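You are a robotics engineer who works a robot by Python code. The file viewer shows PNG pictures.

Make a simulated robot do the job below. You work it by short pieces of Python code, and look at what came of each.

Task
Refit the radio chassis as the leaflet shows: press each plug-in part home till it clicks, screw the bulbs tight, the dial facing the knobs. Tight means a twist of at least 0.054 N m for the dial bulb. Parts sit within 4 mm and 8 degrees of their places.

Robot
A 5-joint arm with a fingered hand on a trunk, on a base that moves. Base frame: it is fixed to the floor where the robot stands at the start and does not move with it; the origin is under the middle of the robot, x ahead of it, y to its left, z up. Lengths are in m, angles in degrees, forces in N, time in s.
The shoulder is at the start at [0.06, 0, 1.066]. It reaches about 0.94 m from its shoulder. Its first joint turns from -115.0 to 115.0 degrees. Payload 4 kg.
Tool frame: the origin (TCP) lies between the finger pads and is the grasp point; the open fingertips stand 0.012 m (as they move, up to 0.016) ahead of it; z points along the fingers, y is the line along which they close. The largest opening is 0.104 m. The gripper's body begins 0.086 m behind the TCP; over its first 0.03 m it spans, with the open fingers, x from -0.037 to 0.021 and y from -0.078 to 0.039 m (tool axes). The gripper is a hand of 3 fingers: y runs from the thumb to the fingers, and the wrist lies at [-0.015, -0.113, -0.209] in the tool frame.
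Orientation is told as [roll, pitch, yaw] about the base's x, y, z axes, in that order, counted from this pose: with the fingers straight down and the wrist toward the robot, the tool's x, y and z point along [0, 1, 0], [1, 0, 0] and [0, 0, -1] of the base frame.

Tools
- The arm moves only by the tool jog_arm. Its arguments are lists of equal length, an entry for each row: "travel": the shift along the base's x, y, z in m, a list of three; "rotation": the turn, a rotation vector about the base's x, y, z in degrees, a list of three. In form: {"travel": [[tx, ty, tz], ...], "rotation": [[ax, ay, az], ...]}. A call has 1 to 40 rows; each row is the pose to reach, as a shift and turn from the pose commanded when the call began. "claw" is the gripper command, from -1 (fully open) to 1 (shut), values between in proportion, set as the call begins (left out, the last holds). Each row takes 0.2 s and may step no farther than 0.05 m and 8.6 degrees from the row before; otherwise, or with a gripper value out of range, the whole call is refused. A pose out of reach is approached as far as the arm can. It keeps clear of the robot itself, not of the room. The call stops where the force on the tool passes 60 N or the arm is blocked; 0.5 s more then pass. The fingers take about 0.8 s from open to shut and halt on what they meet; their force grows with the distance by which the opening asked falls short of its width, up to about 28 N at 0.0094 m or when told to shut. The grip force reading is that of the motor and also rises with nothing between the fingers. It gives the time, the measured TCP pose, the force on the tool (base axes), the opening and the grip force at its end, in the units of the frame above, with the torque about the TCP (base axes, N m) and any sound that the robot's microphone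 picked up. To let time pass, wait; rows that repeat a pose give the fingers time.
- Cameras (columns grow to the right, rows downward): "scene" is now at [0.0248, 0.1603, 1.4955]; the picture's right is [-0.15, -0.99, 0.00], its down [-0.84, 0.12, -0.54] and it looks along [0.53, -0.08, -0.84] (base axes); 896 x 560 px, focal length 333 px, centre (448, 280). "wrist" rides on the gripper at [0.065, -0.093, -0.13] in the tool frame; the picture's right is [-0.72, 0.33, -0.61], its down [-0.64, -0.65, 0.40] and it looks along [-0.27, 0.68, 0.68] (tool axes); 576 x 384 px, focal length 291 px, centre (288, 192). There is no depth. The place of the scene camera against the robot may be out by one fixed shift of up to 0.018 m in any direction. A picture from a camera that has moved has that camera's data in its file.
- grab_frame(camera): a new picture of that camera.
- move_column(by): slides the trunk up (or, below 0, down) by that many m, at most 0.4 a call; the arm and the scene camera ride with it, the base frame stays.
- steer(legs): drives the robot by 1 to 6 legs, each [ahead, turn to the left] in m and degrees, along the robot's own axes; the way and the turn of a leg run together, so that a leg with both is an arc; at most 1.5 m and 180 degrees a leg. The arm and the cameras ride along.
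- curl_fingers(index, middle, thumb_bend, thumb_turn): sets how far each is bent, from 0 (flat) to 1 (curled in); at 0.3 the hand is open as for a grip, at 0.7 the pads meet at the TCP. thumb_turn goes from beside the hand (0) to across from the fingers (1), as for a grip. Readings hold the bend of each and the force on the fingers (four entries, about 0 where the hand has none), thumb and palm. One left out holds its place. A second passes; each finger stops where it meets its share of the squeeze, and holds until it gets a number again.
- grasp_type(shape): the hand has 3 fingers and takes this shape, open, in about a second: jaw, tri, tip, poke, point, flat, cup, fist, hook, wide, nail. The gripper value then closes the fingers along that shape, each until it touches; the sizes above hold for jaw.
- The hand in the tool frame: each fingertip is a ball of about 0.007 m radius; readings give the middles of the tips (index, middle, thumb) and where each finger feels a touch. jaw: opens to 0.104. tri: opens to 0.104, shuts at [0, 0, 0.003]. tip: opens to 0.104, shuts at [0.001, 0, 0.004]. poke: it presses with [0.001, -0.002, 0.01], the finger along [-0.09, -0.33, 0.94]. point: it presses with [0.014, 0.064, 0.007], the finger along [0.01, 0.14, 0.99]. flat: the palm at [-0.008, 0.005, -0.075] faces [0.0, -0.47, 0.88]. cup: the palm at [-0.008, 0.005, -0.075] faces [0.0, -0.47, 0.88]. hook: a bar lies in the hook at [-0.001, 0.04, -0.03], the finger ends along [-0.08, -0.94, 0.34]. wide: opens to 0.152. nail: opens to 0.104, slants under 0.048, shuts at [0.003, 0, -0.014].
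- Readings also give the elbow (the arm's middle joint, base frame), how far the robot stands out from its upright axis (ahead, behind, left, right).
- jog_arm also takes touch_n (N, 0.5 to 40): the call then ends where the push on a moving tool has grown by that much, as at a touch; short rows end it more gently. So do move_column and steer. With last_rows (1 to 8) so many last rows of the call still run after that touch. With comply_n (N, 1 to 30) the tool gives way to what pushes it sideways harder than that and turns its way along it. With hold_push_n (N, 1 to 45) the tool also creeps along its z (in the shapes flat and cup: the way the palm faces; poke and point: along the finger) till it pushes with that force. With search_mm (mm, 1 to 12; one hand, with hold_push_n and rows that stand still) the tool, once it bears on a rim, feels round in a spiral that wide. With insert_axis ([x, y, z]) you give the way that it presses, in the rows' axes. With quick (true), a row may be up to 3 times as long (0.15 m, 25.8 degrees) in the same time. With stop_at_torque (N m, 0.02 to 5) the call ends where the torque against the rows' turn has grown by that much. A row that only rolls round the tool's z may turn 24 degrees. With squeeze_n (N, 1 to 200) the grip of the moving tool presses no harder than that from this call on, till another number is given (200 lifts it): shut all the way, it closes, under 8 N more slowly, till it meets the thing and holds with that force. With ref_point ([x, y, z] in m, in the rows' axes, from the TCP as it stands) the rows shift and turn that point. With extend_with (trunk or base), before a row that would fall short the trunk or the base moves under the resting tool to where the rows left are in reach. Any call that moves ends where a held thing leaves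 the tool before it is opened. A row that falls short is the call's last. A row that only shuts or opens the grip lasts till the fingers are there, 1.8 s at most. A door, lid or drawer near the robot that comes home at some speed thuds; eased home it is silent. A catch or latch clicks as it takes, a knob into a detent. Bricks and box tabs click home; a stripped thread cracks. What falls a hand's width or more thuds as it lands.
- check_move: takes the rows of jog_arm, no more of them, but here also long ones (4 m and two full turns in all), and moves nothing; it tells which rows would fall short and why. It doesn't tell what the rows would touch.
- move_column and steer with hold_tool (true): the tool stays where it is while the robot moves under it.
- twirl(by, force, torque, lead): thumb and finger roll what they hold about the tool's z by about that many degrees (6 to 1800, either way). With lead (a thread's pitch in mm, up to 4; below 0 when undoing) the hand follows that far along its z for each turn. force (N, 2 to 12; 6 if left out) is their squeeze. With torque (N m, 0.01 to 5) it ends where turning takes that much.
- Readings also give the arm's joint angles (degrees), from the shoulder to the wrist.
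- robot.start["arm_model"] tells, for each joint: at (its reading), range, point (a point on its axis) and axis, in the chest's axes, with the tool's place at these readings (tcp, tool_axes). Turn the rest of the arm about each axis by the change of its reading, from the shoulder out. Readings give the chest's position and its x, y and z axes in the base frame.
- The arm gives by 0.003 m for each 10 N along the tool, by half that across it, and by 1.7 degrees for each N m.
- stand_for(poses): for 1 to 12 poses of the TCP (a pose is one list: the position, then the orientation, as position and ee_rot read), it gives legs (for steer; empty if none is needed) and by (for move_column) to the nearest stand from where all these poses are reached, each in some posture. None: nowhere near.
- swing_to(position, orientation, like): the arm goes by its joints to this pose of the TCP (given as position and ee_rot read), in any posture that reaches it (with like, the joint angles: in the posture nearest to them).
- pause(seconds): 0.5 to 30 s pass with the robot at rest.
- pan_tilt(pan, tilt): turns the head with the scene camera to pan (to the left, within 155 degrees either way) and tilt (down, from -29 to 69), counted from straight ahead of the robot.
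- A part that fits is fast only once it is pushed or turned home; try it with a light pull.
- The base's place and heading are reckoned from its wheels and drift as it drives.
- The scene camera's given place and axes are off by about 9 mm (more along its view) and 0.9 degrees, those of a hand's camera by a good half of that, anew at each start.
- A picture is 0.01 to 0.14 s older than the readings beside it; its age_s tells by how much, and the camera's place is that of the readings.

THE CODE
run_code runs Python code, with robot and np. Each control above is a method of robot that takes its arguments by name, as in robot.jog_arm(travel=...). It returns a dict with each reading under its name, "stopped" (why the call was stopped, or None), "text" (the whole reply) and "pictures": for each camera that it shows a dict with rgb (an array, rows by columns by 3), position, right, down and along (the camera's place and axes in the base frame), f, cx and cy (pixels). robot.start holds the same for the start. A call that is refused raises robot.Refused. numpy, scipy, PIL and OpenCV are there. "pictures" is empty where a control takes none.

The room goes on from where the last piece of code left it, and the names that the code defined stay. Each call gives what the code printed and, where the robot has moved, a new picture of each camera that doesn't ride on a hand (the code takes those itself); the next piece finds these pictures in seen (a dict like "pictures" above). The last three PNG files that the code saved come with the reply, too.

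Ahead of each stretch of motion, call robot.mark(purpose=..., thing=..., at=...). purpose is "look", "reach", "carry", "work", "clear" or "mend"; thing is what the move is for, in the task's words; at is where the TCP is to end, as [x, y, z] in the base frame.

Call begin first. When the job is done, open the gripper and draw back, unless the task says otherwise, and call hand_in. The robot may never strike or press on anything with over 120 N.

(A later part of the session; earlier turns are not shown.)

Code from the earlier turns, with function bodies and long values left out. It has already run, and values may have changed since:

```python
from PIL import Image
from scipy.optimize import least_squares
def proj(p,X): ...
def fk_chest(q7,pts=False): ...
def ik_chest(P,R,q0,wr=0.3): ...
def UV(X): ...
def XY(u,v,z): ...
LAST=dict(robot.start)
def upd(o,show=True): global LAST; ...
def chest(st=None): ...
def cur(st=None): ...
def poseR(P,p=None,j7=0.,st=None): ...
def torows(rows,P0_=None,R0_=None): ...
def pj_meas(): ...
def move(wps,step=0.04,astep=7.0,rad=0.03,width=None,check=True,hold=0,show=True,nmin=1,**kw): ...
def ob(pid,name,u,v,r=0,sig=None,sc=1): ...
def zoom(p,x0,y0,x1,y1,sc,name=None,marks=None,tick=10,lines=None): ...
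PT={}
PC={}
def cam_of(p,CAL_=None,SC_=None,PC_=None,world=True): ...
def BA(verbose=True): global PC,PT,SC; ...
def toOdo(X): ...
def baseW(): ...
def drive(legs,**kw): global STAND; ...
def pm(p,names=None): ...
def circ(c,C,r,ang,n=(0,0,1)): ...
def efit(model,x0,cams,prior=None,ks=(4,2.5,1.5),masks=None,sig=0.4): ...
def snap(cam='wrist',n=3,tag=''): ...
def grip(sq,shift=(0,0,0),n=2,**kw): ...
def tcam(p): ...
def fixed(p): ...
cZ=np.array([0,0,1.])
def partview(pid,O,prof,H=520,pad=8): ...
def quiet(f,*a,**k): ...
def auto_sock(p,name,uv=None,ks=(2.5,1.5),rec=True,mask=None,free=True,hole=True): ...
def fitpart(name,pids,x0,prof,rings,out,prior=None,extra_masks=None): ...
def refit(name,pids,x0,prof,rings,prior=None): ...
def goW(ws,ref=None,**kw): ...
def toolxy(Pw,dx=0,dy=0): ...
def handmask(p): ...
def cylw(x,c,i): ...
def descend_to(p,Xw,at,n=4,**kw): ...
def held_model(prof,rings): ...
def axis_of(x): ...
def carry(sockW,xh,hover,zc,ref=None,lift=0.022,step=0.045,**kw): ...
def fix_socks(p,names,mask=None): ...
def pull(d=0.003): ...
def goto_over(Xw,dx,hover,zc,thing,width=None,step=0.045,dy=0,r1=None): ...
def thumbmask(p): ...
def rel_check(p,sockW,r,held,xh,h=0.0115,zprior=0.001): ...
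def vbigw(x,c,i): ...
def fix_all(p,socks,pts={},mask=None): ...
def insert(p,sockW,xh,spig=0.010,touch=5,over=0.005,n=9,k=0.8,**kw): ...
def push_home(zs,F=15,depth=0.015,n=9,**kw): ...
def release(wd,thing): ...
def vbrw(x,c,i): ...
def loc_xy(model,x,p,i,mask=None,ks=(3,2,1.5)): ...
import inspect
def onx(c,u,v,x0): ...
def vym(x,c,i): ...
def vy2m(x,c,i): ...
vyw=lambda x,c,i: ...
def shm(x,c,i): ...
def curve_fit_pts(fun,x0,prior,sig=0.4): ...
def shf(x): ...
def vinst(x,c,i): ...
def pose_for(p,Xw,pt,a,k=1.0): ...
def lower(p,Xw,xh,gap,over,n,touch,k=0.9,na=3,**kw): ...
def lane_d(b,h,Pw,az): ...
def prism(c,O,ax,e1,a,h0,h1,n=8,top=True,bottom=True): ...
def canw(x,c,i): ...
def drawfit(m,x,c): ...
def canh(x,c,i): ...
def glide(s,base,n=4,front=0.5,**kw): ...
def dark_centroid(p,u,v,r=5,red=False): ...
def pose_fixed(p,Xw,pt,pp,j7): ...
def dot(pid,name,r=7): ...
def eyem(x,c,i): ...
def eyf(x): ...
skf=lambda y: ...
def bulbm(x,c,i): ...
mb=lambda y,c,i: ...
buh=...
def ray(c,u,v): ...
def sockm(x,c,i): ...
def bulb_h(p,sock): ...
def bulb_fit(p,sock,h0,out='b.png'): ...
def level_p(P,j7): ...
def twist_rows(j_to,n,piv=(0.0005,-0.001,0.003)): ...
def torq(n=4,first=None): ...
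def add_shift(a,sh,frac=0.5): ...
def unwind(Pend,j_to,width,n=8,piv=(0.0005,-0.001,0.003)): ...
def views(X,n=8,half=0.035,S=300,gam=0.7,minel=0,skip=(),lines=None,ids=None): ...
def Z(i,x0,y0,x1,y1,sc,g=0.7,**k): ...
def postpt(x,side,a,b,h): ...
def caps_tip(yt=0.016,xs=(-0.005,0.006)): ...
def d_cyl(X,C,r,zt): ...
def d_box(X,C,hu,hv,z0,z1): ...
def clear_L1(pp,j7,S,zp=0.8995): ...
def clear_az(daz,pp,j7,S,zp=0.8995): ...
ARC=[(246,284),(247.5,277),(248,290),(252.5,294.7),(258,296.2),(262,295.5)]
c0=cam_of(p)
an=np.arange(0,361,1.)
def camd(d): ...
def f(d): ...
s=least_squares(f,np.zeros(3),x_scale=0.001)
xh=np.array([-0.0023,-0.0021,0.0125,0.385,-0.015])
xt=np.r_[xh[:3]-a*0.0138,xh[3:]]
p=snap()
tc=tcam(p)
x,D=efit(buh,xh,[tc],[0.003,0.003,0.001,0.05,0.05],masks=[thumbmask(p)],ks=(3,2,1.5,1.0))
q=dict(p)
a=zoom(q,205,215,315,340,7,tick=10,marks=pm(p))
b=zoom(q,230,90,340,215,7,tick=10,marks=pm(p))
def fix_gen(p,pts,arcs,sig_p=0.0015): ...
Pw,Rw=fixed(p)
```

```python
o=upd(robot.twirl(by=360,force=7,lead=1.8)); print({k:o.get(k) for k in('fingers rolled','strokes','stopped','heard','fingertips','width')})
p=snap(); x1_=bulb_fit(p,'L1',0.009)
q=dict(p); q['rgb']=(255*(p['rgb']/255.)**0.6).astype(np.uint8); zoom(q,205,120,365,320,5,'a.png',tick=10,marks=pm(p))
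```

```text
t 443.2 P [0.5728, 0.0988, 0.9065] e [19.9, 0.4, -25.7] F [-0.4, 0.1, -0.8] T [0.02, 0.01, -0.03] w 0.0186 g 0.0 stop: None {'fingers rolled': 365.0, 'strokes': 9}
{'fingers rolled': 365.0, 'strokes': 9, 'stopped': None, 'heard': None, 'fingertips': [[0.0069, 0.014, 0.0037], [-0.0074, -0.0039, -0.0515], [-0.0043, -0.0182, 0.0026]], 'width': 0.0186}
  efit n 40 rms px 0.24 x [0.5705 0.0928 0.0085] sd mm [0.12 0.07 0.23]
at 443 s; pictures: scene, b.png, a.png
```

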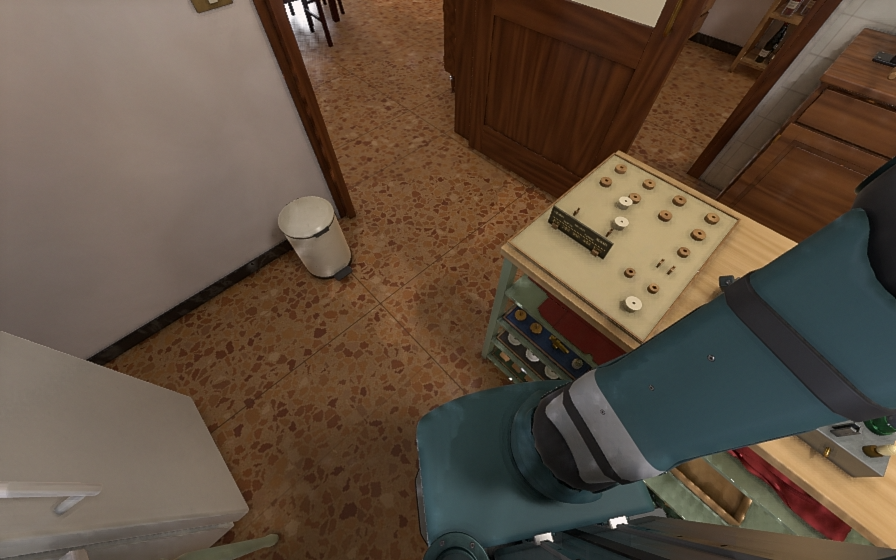

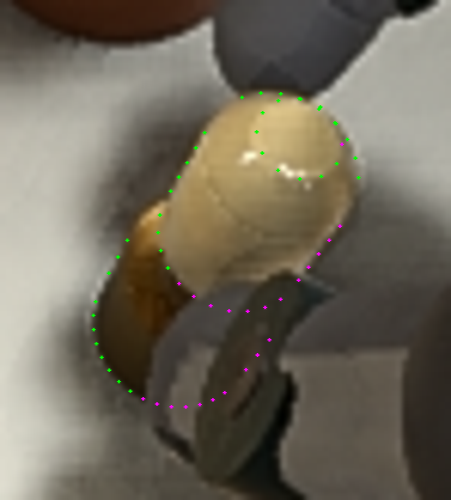

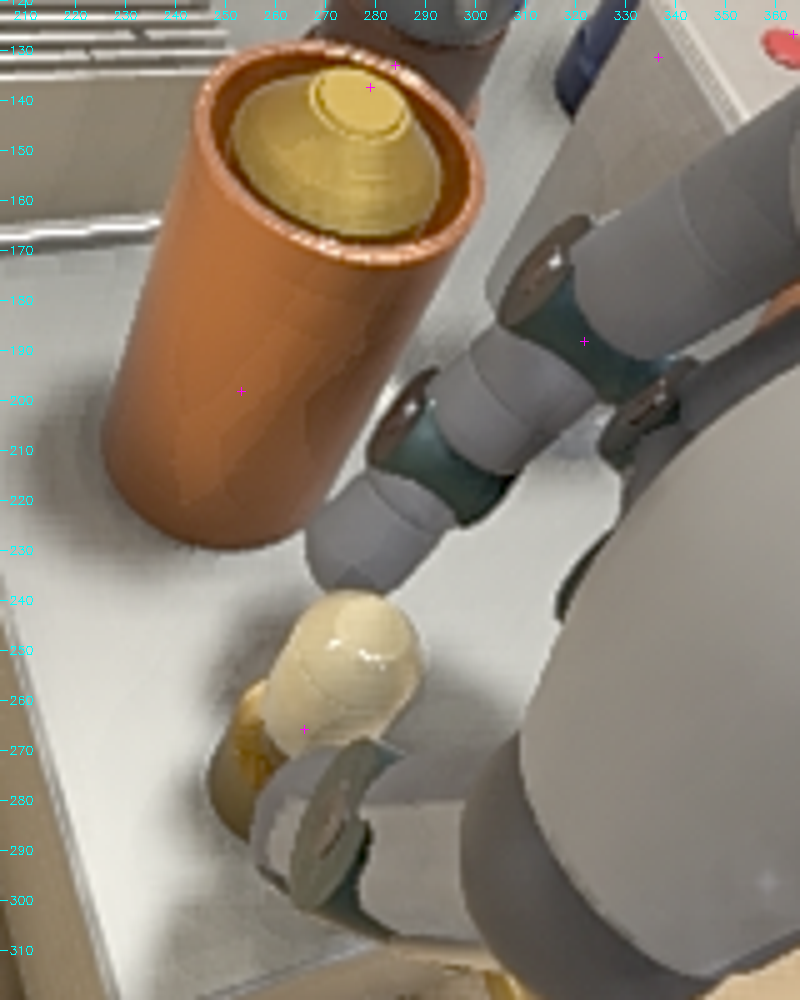

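```python
o=upd(robot.twirl(by=450,force=9,lead=1.8)); print({k:o.get(k) for k in('fingers rolled','strokes','stopped','heard','fingertips','width')})
p=snap(); x2_=bulb_fit(p,'L1',0.0075)
Pw,Rw=fixed(p); Gc=np.r_[x2_[:2],PT['L1'][2]+x2_[2]+0.008]; print('glass middle in tool',Rw.T@(Gc-Pw))
q=dict(p); q['rgb']=(255*(p['rgb']/255.)**0.6).astype(np.uint8); zoom(q,205,120,365,320,5,'a.png',tick=10,marks=pm(p))
```

```text
t 474.4 P [0.5729, 0.0971, 0.9067] e [19.7, 0.4, -25.9] F [-0.3, -0.5, 0.6] T [-0.02, 0.02, -0.02] w 0.0103 g 9.5 stop: the wrist has no room to roll {'mean force': [0.41, -0.53, 0.06], 'touch': [[0.0004, 0.0056, 0.0026], None, [0.0011, -0.0099, 0.0031]], 'fingers rolled': 397.0, 'strokes': 11}
{'fingers rolled': 397.0, 'strokes': 11, 'stopped': 'the wrist has no room to roll', 'heard': None, 'fingertips': [[0.001, 0.011, 0.0047], [-0.0093, -0.0025, -0.0572], [0.0005, -0.0149, 0.003]], 'width': 0.0103}
  efit n 36 rms px 0.22 x [0.5704 0.0928 0.0074] sd mm [0.1  0.07 0.2 ]
glass middle in tool [ 0.0014 -0.0035  0.0061]
at 474 s; pictures: scene, b.png, a.png
```

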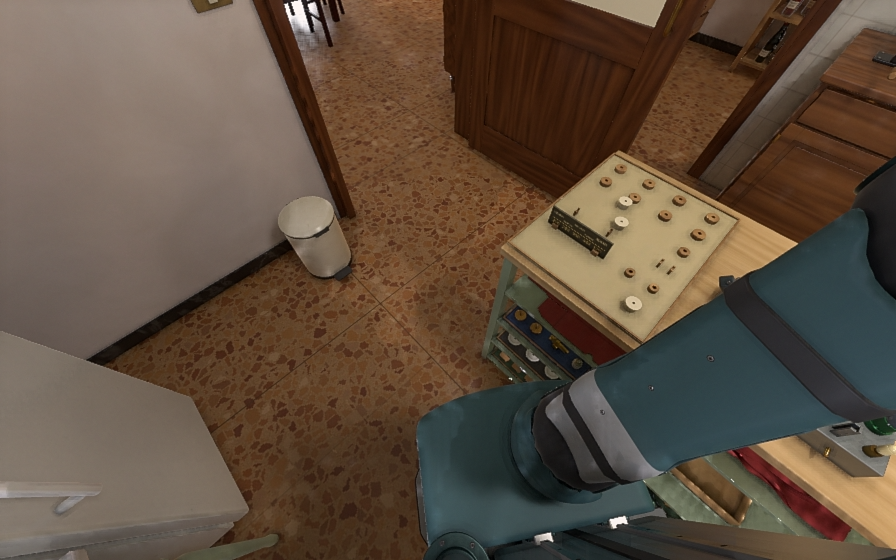

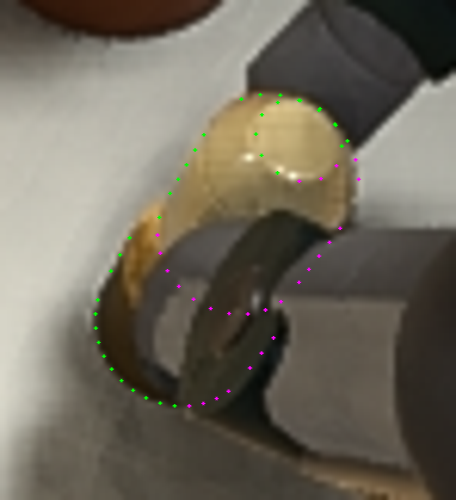

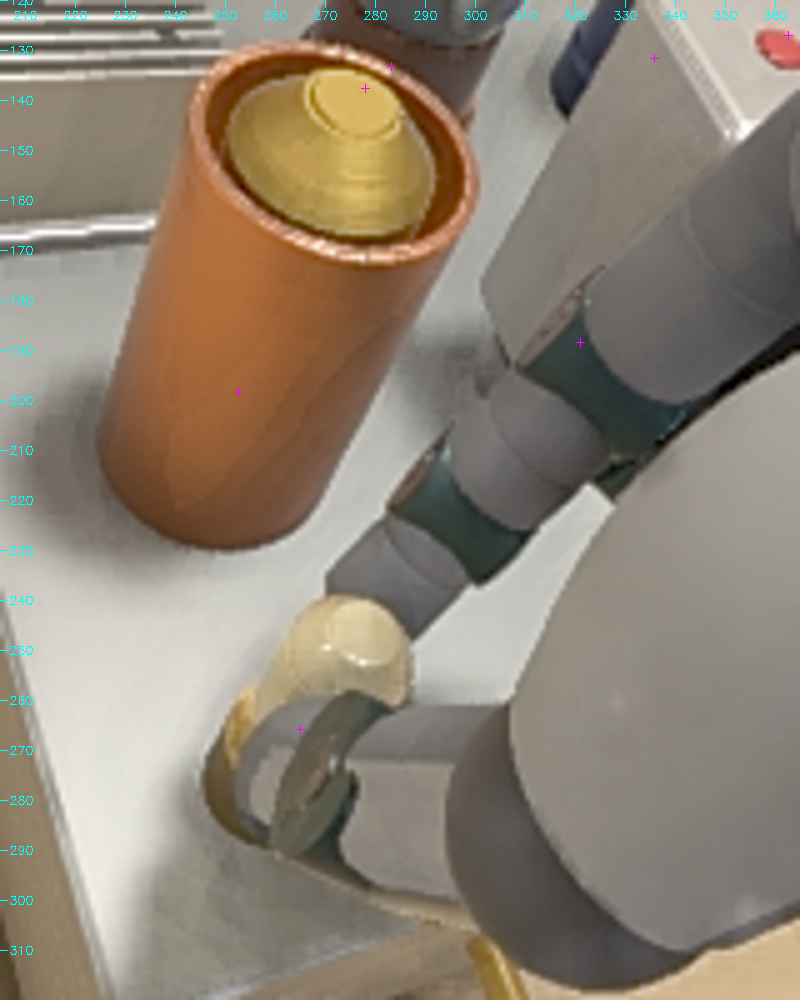

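```python
o=grip(19,n=1)
if o['grip_force']<13: o=grip(19,n=1)
P_,R_=cur()
a=add_shift(twist_rows(50,8,piv=(0.0006,-0.002,0.0035)),R_@np.array([0.001,0,0]),1.0)
o=upd(robot.jog_arm(**a,stop_at_torque=0.115)); print(o['fingertips'],o['finger forces'],o.get('heard'))
torq(4,o['wrist_torque']); print(LAST.get('touch'),cur()[1].T@np.array(LAST['mean force']))
p=snap(); q=dict(p); q['rgb']=(255*(p['rgb']/255.)**0.6).astype(np.uint8); zoom(q,180,120,400,320,5,'a.png',tick=10)
```

```text
t 475.0 P [0.5729, 0.0971, 0.9066] e [19.7, 0.4, -25.9] F [0.1, -1.0, 0.0] T [-0.01, -0.02, 0.02] w 0.0091 g 8.6 stop: None {'mean force': [0.65, -0.34, 0.44], 'touch': [[0.0014, 0.0051, 0.0043], None, [0.0007, -0.0106, 0.0027]], "joints allow a turn about the tool's z of": [0.0, 0.0]}
   fingers [17.1, 0.0, 0.0, 0.0, 16.1, 0.0] [[0.0011, 0.0094, 0.0043], [-0.0087, -0.0014, -0.0585], [0.0005, -0.0144, 0.0033]] {'touch': [[0.0014, 0.0051, 0.0043], None, [0.0007, -0.0106, 0.0027]]}
t 475.4 P [0.5729, 0.0971, 0.9068] e [19.7, 0.4, -25.9] F [0.7, -1.0, 0.1] T [0.0, -0.01, 0.02] w 0.0096 g 8.4 stop: None {'mean force': [-0.14, -0.85, 0.19], 'touch': [[0.001, 0.0047, 0.0042], None, [0.0007, -0.0095, 0.003]], "joints allow a turn about the tool's z of": [0.0, 0.0]}
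   fingers [8.6, 0.0, 0.0, 0.0, 8.2, 0.0] [[0.0017, 0.0105, 0.0038], [-0.0082, -0.0029, -0.059], [0.0003, -0.0157, 0.0029]] {'touch': [[0.001, 0.0047, 0.0042], None, [0.0007, -0.0095, 0.003]]}
  j7 31.0 -> 50.0, yaw change -14.4, tilt 35.4
t 476.5 P [0.574, 0.0986, 0.9066] e [21.7, 0.4, -28.0] F [-2.5, 1.9, 1.4] T [0.03, 0.04, 0.02] w 0.0088 g 18.9 stop: None {'touch': [[0.0026, 0.0023, 0.0031], None, [-0.0013, -0.0118, 0.0024]], 'out of reach, approached as far as the arm can': 'row 3 (row 3: joint 3 at its end (1 is at the shoulder); short by 0.003 m and 5.0 degrees)', "joints allow a turn about the tool's z of": [0.0, 0.0]}
[[0.0041, 0.0062, 0.004], [-0.0082, -0.0029, -0.059], [-0.002, -0.0154, 0.0031]] [15.2, 0.0, 0.0, 0.0, 18.5, 0.0] None
  Tz [0.02, 0.06, 0.08, 0.03, 0.11] mean [0.018 0.028 0.06 ] F [-2.83, 2.23, 0.13] [[0.0017, 0.0071, 0.0033], [-0.0082, -0.0029, -0.059], [-0.0014, -0.0162, 0.0027]] [18.6, 0.0, 0.0, 0.0, 19.8, 0.1]
[[0.0003, 0.004, 0.0031], None, [-0.0009, -0.0111, 0.0029]] [ 0.6399 -3.5454  0.1402]
at 478 s; pictures: scene, a.png
```

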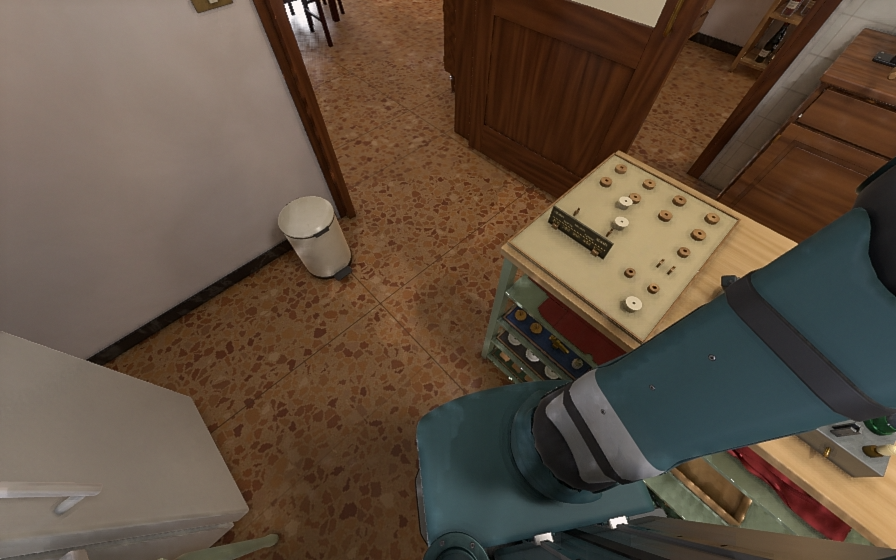

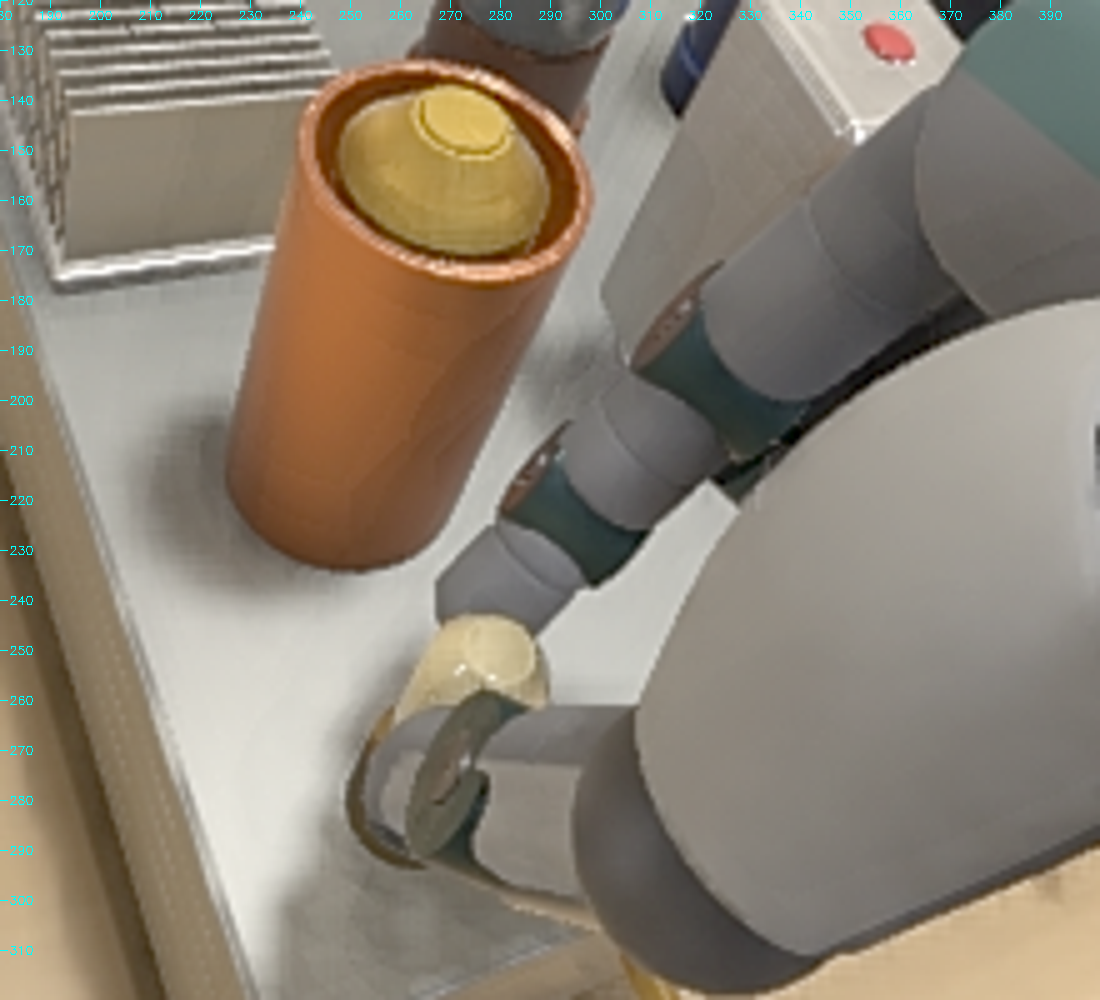

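```python
def roll_rows(j_to,dp,n,piv,sh=(0,0,0)):
    P_,R_=cur(); p0,j0=pj_meas(); R0_=poseR(P_,p0,j0); piv=np.array(piv); C=P_+R0_@piv; rows=[]
    for i in range(n):
        t=(i+1)/n; P=P_.copy(); w=min(1,2*t)
        for _ in range(3): R=poseR(P,p0+dp*w,j0+(j_to-j0)*t); P=C+np.asarray(sh)*w-R@piv
        rows.append((P,R))
    yaw=lambda R: np.degrees(np.arctan2(R[1,1],R[0,1]))
    print('  p %.1f j7 %.1f -> %.1f, yaw change %.1f, line tilt %.1f'%(p0,j0,j_to,yaw(rows[-1][1])-yaw(R0_),np.degrees(np.arcsin(rows[-1][1][2,1]))))
    return torows(rows,P_,R0_)
P_,R_=cur(); print(LAST['joint angles'])
a=roll_rows(47,1.0,6,(0.0,-0.0035,0.003),R_@np.array([0.0003,-0.0012,0])); ck=robot.check_move(**a)['text']; print(ck)
print(clear_L1(pj_meas()[0]+1,47,caps_tip(0.008,(0.002,))))
if ck.startswith('every'):
    o=upd(robot.jog_arm(**a,stop_at_torque=0.09)); print(o['fingertips'],o['finger forces'],o.get('heard'))
    torq(5,o['wrist_torque']); print(LAST.get('touch'),cur()[1].T@np.array(LAST['mean force']))
    p=snap(); q=dict(p); q['rgb']=(255*(p['rgb']/255.)**0.6).astype(np.uint8); zoom(q,180,120,400,320,5,'a.png',tick=10)
```

```text
[76.7, 6.5, 0.0, 146.8, 0.0, -14.9, 33.8]
  p 48.4 j7 33.8 -> 47.0, yaw change -10.1, line tilt -5.9
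would fall short: row 6 (row 6: joint 3 at its end (1 is at the shoulder); short by 0.003 m and 2.0 degrees; the last pose is in reach with the trunk moved by -0.05 m; with extend_with the robot looks for a place from which the rows are in reach)
fingertips at the last pose, as now bent (base frame): [[0.581, 0.097, 0.903], [0.554, 0.069, 0.955], [0.561, 0.109, 0.905]]
([np.float64(16.4), np.float64(4.9), np.float64(27.1), np.float64(7.9)], -58, -6)
at 478 s; pictures: scene
```

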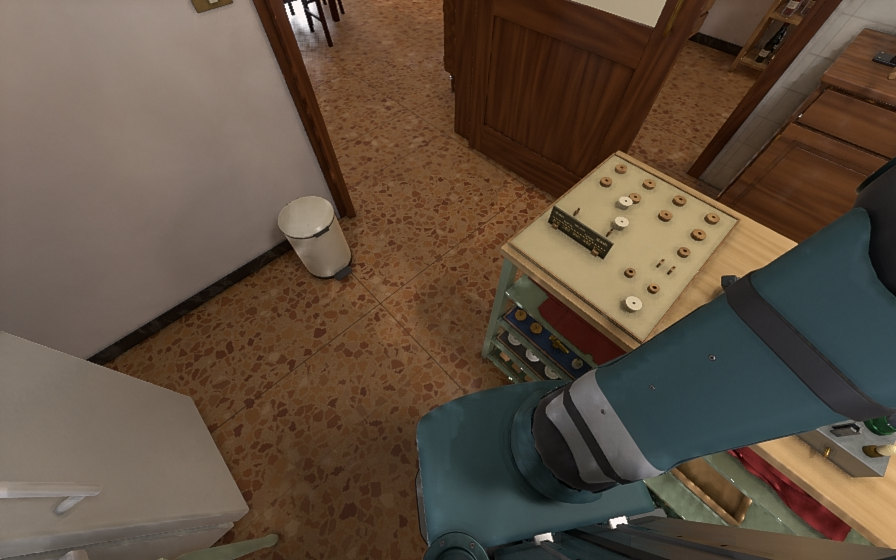

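```python
for dp in(1.8,2.4,3.0):
    a=roll_rows(46,dp,6,(0.0,-0.0035,0.003),R_@np.array([0.0003,-0.0012,0])); ck=robot.check_move(**a)['text']; print(ck[:120])
    if ck.startswith('every'): break
if ck.startswith('every'):
    o=upd(robot.jog_arm(**a,stop_at_torque=0.09)); print(o['fingertips'],o['finger forces'],o.get('heard'))
    torq(5,o['wrist_torque']); print(LAST.get('touch'),cur()[1].T@np.array(LAST['mean force']))
    p=snap(); q=dict(p); q['rgb']=(255*(p['rgb']/255.)**0.6).astype(np.uint8); zoom(q,180,120,400,320,5,'a.png',tick=10)
```

```text
p 48.4 j7 33.8 -> 46.0, yaw change -9.4, line tilt -6.2
every row is in reach
fingertips at the last pose, as now bent (base frame): [[0.581, 0.097, 0.903], [0.555, 0.069, 0.95
t 480.9 P [0.5784, 0.0968, 0.9088] e [27.8, 6.1, -37.7] F [3.6, -0.9, -1.1] T [0.0, -0.01, 0.01] w 0.0015 g 19.0 stop: stopped in row 6: the held thing left the tool; the commanded pose is now the measured one {"joints allow a turn about the tool's z of": [0.0, 0.0], 'stopped in row 6': 'the held thing left the tool; the commanded pose is now the measured one'}
[[0.0016, 0.0043, 0.0025], [-0.0078, -0.0029, -0.0514], [0.0097, 0.0027, -0.0011]] [0.1, 0.0, 0.0, 0.0, 0.1, 0.0] None
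  Tz [0.01, -0.05, 0.0, 0.0, -0.03, 0.02] mean [-0.003 -0.02  -0.008] F [2.59, -0.87, -0.15] [[0.0016, 0.0043, 0.0025], [-0.0085, -0.002, -0.0584], [0.0097, 0.0027, -0.0011]] [0.0, 0.0, 0.0, 0.1, 0.0, 0.0]
[[0.0003, 0.004, 0.0031], None, [-0.0009, -0.0111, 0.0029]] [0.8484 2.5828 0.3109]
at 483 s; pictures: scene, a.png
```

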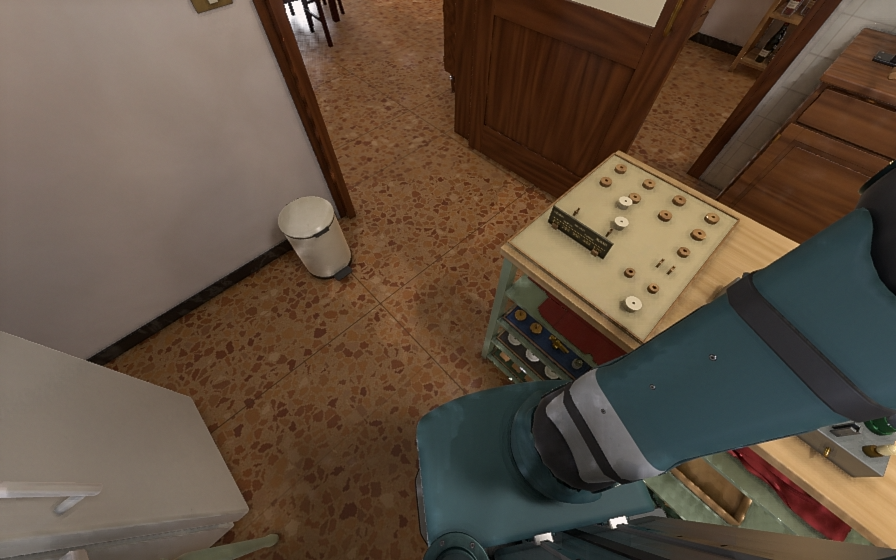

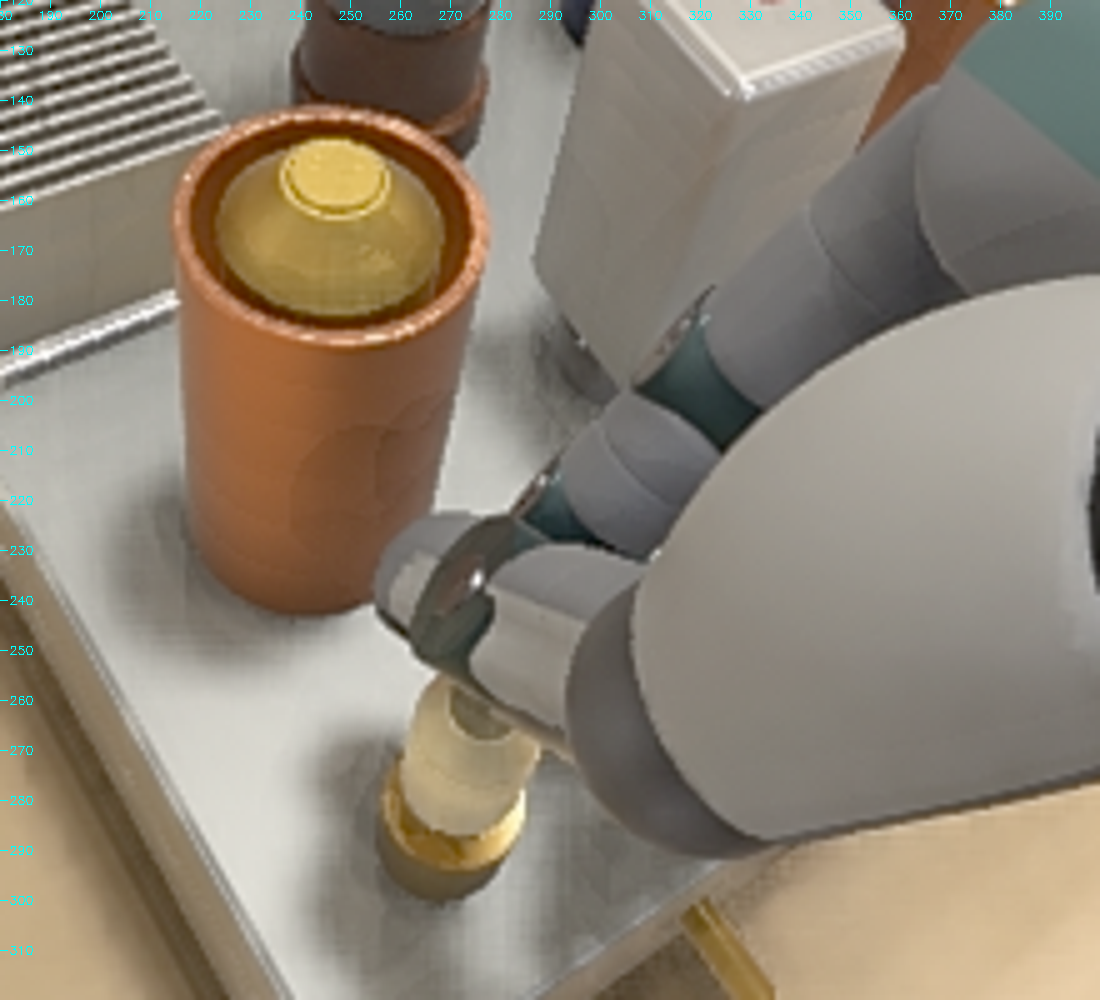

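```python
P_,R_=cur(); p0,j0=pj_meas()
robot.mark(purpose='mend',thing='dial bulb',at=(P_+[0,0,-0.004]).tolist())
Cw=PT['L1']+cZ*(0.0075+0.0068); Co=toOdo(Cw)
H=Co-poseR(Co,49.8,28)@np.array([0.0005,-0.0015,0.0035])+[0,0,0.02]
o=move([(P_+[0,0,0.011],p0,j0),(H,50.0,28)],rad=[0.004],step=0.008,astep=5,width=0.024)
if o is not None:
    o=upd(robot.move_column(by=-0.11,hold_tool=True)); print(o['joint angles'],o['chest position'])
    p=snap(); zoom(p,0,0,576,384,2,'a.png',marks=pm(p),tick=50)
    x2_=bulb_fit(p,'L1',0.0075)
    Pw,Rw=fixed(p); Gc=np.r_[x2_[:2],PT['L1'][2]+x2_[2]+0.0068]; print('glass in tool',Rw.T@(Gc-Pw))
print([ (j['range']) for j in robot.start['arm_model']['joints']] if 'joints' in robot.start['arm_model'] else robot.start['arm_model'])
```

```text
t 485.2 P [0.5717, 0.1009, 0.9229] e [17.4, 0.3, -23.0] F [-0.2, -0.4, 0.0] T [-0.02, 0.03, 0.02] w 0.0256 g 0.1 stop: None {"joints allow a turn about the tool's z of": [0.0, 0.0]}
   err mm [-0.2  1.1  1.7] rot [-0.22 -0.08  0.09]
t 487.7 P [0.5709, 0.1005, 0.9237] e [17.5, 0.3, -23.0] F [-0.4, 0.0, -0.5] T [0.03, 0.01, 0.0] w 0.0256 g 0.1 stop: None {'out of reach, approached as far as the arm can': 'row 1'}
[76.2, 1.5, 0.0, 145.1, 0.0, -6.6, 28.0] [0.1492, 0.0192, 1.0565]
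  efit n 36 rms px 0.18 x [0.5724 0.0929 0.0077] sd mm [0.11 0.07 0.24]
glass in tool [-0.0056 -0.0011  0.0237]
{'at': [98.94, 142.68, 0.0, 141.58, 0.0, -83.95, 3.78], 'range': [[-112.0, 112.0], [-18.0, 155.0], [0.0, 0.0], [2.0, 147.0], [0.0, 0.0], [-115.0, 115.0], [-172.0, 172.0]], 'point': [[0.06, -0.0001, -0.0999], [0.06, -0.0001, 0.0001], [0.0504, -0.061, -0.0809], [0.0327, -0.174, -0.2925], [0.0512, -0.0562, -0.3007], [0.0875, 0.1747, -0.2413], [0.0913, 0.1987, -0.307]], 'axis': [[0.0, 0.0001, -1.0], [0.9878, -0.1554, 0.0], [0.0, 0.0, 0.0], [0.9878, -0.1554, 0.0], [0.0, 0.0, 0.0], [0.9878, -0.1554, 0.0], [0.0539, 0.3429, -0.9378]], 'slides': [False, False, False, False, False, False, False], 'tcp': [0.1224, 0.2844, -0.4502], 'tool_axes': [[0.9761, -0.2162, -0.0229], [-0.1358, -0.5237, -0.841], [0.1698, 0.824, -0.5405]]}
at 488 s; pictures: scene, a.png, b.png
```

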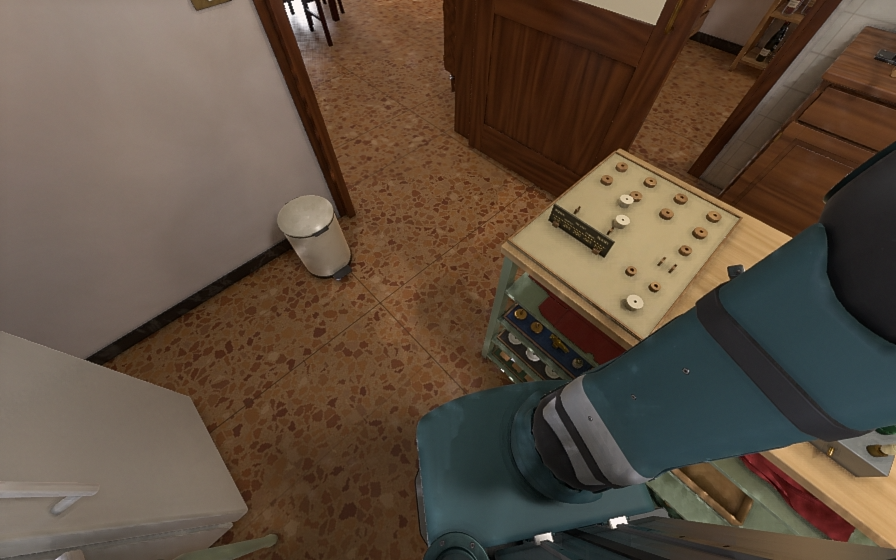

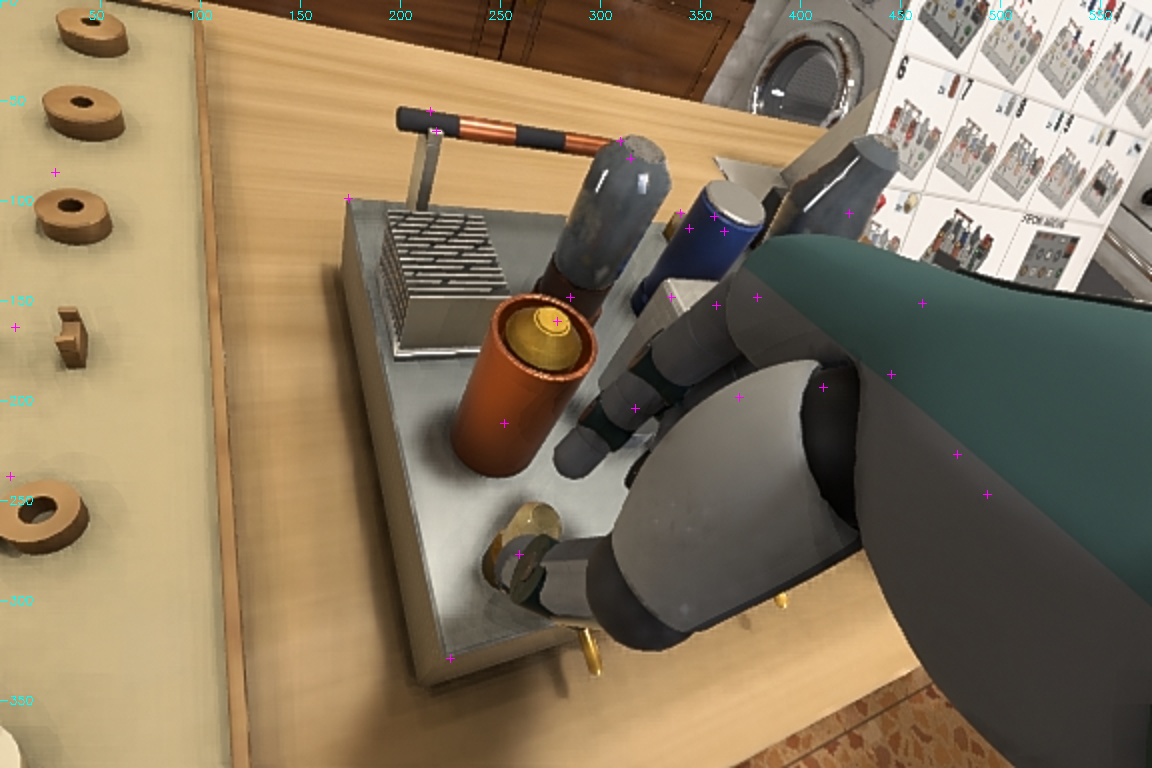

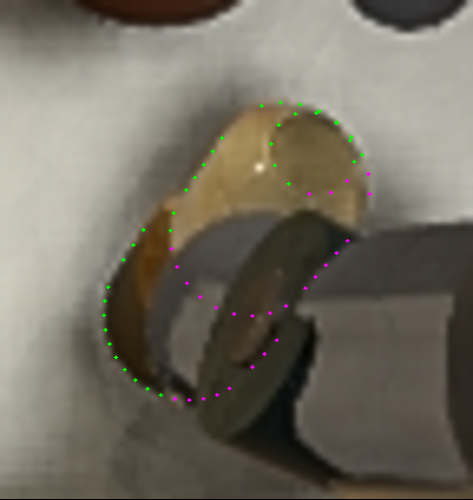

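```python
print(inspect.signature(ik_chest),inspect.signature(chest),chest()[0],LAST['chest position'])
def joints_for(P,pp,j7,dz=0,cA=None):
    c,A=cA or chest(); c=np.array(LAST['chest position'])+[0,0,dz] if cA is None else c
    Pc=A.T@(np.asarray(P)-c)
    def f(q): return fk_chest([q[0],q[1],0,q[2],0,90+pp-q[1]-q[2],j7])[0]-Pc
    az=-np.degrees(np.arctan2(Pc[1],Pc[0]-0.06))
    s=least_squares(f,[az,20,110]); q=s.x; return np.array([q[0],q[1],q[2],90+pp-q[1]-q[2],j7]).round(1),round(np.linalg.norm(s.fun)*1000,1)
print(joints_for(cur()[0],*pj_meas()),LAST['joint angles'])
for dz in(-0.1,-0.05,0,0.05,0.1,0.13,0.16):
    print(dz,[joints_for(Co+[0,0,0.003],level_p(Co,j),j,dz)[0] for j in(27,48)])
```

```text
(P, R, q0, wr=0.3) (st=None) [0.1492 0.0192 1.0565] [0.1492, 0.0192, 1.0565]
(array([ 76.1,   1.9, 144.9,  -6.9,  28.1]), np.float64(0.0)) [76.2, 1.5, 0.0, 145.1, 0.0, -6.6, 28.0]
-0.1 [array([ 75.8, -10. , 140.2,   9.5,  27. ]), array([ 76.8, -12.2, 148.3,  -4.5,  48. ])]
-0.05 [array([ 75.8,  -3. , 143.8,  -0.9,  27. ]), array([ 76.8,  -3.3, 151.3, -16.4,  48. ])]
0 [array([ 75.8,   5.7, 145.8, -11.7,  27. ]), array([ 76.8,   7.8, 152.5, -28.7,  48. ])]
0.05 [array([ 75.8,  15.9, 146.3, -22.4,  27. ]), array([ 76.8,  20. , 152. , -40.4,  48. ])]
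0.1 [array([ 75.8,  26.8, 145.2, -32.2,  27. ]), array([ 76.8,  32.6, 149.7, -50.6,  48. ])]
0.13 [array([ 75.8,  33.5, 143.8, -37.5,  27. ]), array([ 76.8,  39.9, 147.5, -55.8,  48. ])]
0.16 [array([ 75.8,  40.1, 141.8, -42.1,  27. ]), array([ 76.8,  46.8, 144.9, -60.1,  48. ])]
at 488 s; pictures: none, as the robot has not moved
```

```python
P_,R_=cur(); p0,j0=pj_meas()
move([([P_[0],P_[1],0.98],51.0,j0)],step=0.03)
drive([[-0.06,29],[0.105,0]])
p=snap(); zoom(p,0,0,576,384,2,'a.png',marks=pm(p),tick=50)
```

```text
t 488.5 P [0.5695, 0.0999, 0.9809] e [17.1, 1.6, -23.1] F [-0.7, 0.0, 0.8] T [0.02, 0.0, 0.0] w 0.0256 g 0.1 stop: None {"joints allow a turn about the tool's z of": [0.0, 0.0]}
   err mm [-2.8 -0.2  0.9] rot [-0.04  0.25 -0.04]
t 491.5 P [0.4533, 0.3385, 0.9822] e [17.3, 1.6, 5.9] F [0.4, 0.4, -0.4] T [0.03, -0.02, -0.01] w 0.0256 g 0.1 stop: None 
   base [0.1337 0.0021 1.0571] 83.99604699965127
at 491 s; pictures: scene, a.png
```

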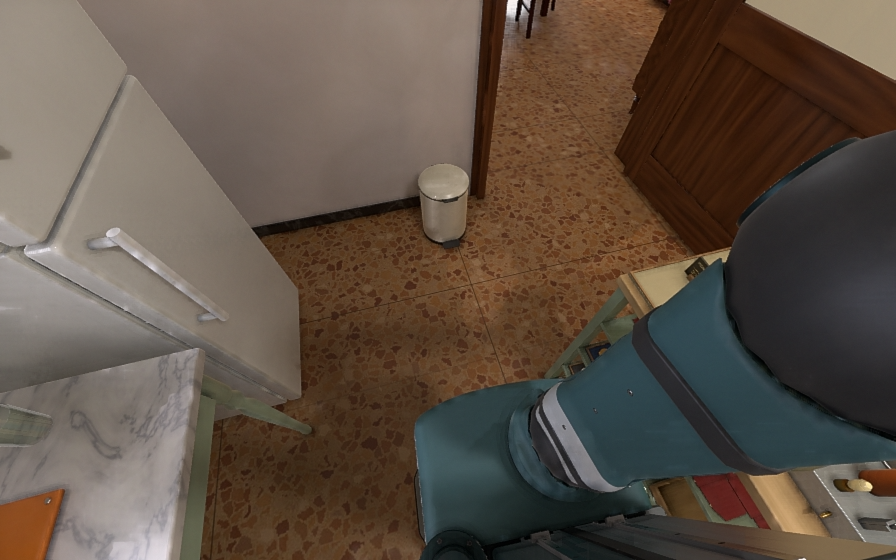

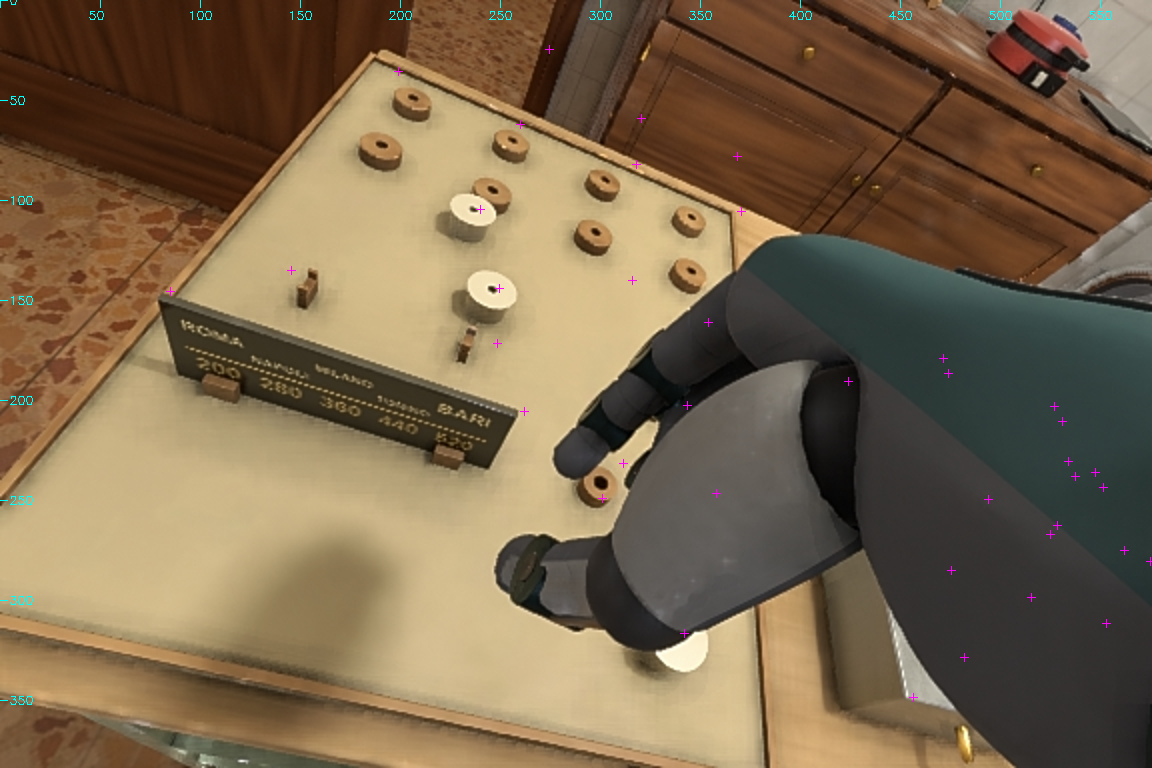

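```python
pdial=p
pts=dict(K1=dark_centroid(p,237,104.5,4),K2=dark_centroid(p,246.3,144.5,4)); print(pts)
for n,uv in pts.items(): ob(p['id'],n,*uv,sig=0.5)
ob(p['id'],'dialR',258.6,206.2,sig=1.2); ob(p['id'],'cFL',453.5,347.5,sig=1.2)
BA(False); print(baseW())
Cw=PT['L1']+cZ*(0.0075+0.0068); Co=toOdo(Cw); J=24.; pp=level_p(Co,J)
for j in(20,24,28,44,48): print(j,clear_L1(level_p(Co,j),j,caps_tip(0.018,(0.001,)),Cw[2]),clear_L1(level_p(Co,j),j,caps_tip(0.01,(0.002,)),Cw[2])[0][:2],joints_for(Co,level_p(Co,j),j)[0])
zoom(p,400,280,520,384,7,'a.png',marks=pm(p),tick=10)
```

```text
{'K1': array([236.7572, 104.7501]), 'K2': array([246.2433, 144.7121])}
(array([0.1338, 0.0022, 1.0571]), np.float64(83.5813456885117))
20 ([np.float64(1.2), np.float64(15.1), np.float64(26.2), np.float64(6.2)], -42, 0) [np.float64(3.2), np.float64(15.1)] [109.2  13.3 134.3  -6.4  20. ]
24 ([np.float64(4.5), np.float64(13.5), np.float64(24.9), np.float64(6.2)], -45, 0) [np.float64(6.0), np.float64(13.5)] [109.5  13.3 135.2  -8.   24. ]
28 ([np.float64(7.7), np.float64(12.0), np.float64(24.1), np.float64(6.1)], -48, 0) [np.float64(9.0), np.float64(12.0)] [109.7  13.2 136.2  -9.9  28. ]
44 ([np.float64(15.6), np.float64(6.2), np.float64(27.0), np.float64(5.8)], -60, 0) [np.float64(17.2), np.float64(6.2)] [110.4  13.9 141.3 -21.5  44. ]
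48 ([np.float64(17.5), np.float64(5.1), np.float64(29.1), np.float64(5.7)], -63, 0) [np.float64(18.7), np.float64(5.1)] [110.5  14.6 142.7 -25.7  48. ]
at 491 s; pictures: a.png
```

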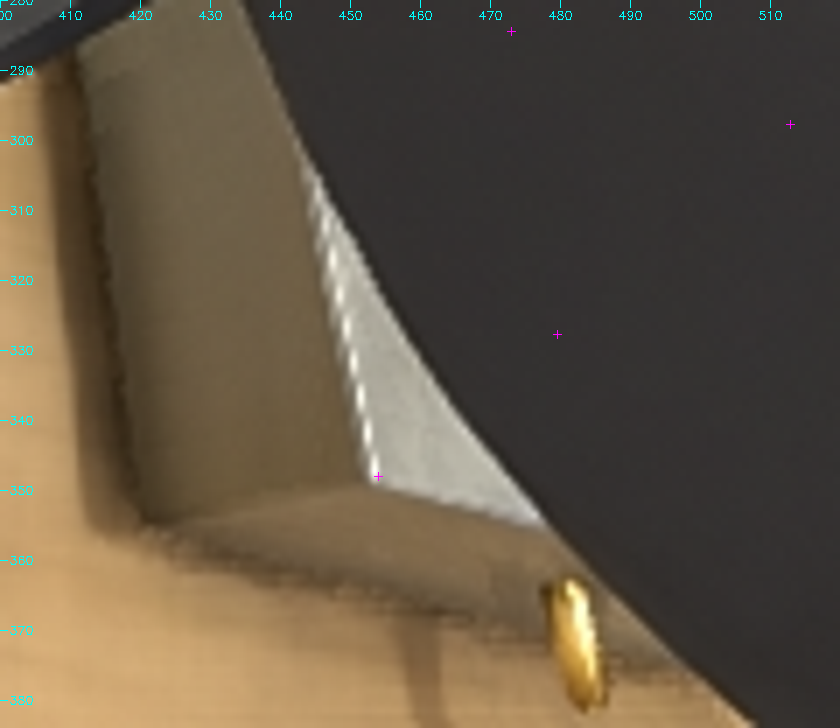

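```python
J=23.; pp=level_p(Co,J); piv=np.array([0.0005,-0.0015,0.0035]); T=Co-poseR(Co,pp,J)@piv; H=T+[0,0,0.022]
robot.mark(purpose='mend',thing='dial bulb',at=T.tolist())
move([([H[0],H[1],0.98],pp,J),(H,pp,J)],rad=[0.022],step=0.04)
p=snap(); x2_=bulb_fit(p,'L1',0.0076)
Pw,Rw=fixed(p); Gc=np.r_[x2_[:2],PT['L1'][2]+x2_[2]+0.0068]; print('glass in tool',Rw.T@(Gc-Pw),UV(Gc-Cw))
zoom(p,0,0,576,384,2,'a.png',marks=pm(p),tick=50)
```

```text
t 493.9 P [0.5712, 0.1039, 0.9255] e [14.4, 0.1, -23.5] F [-0.8, -0.3, 0.4] T [0.01, 0.0, 0.03] w 0.0256 g 0.1 stop: None {"joints allow a turn about the tool's z of": [0.0, 0.0]}
   err mm [-0.6  0.4  2.2] rot [0.08 0.07 0.18]
  efit n 35 rms px 0.17 x [0.5713 0.0928 0.0077] sd mm [0.1  0.08 0.23]
glass in tool [-0.006  -0.0004  0.0243] [-0.0005  0.0002  0.0002]
at 494 s; pictures: scene, b.png, a.png
```

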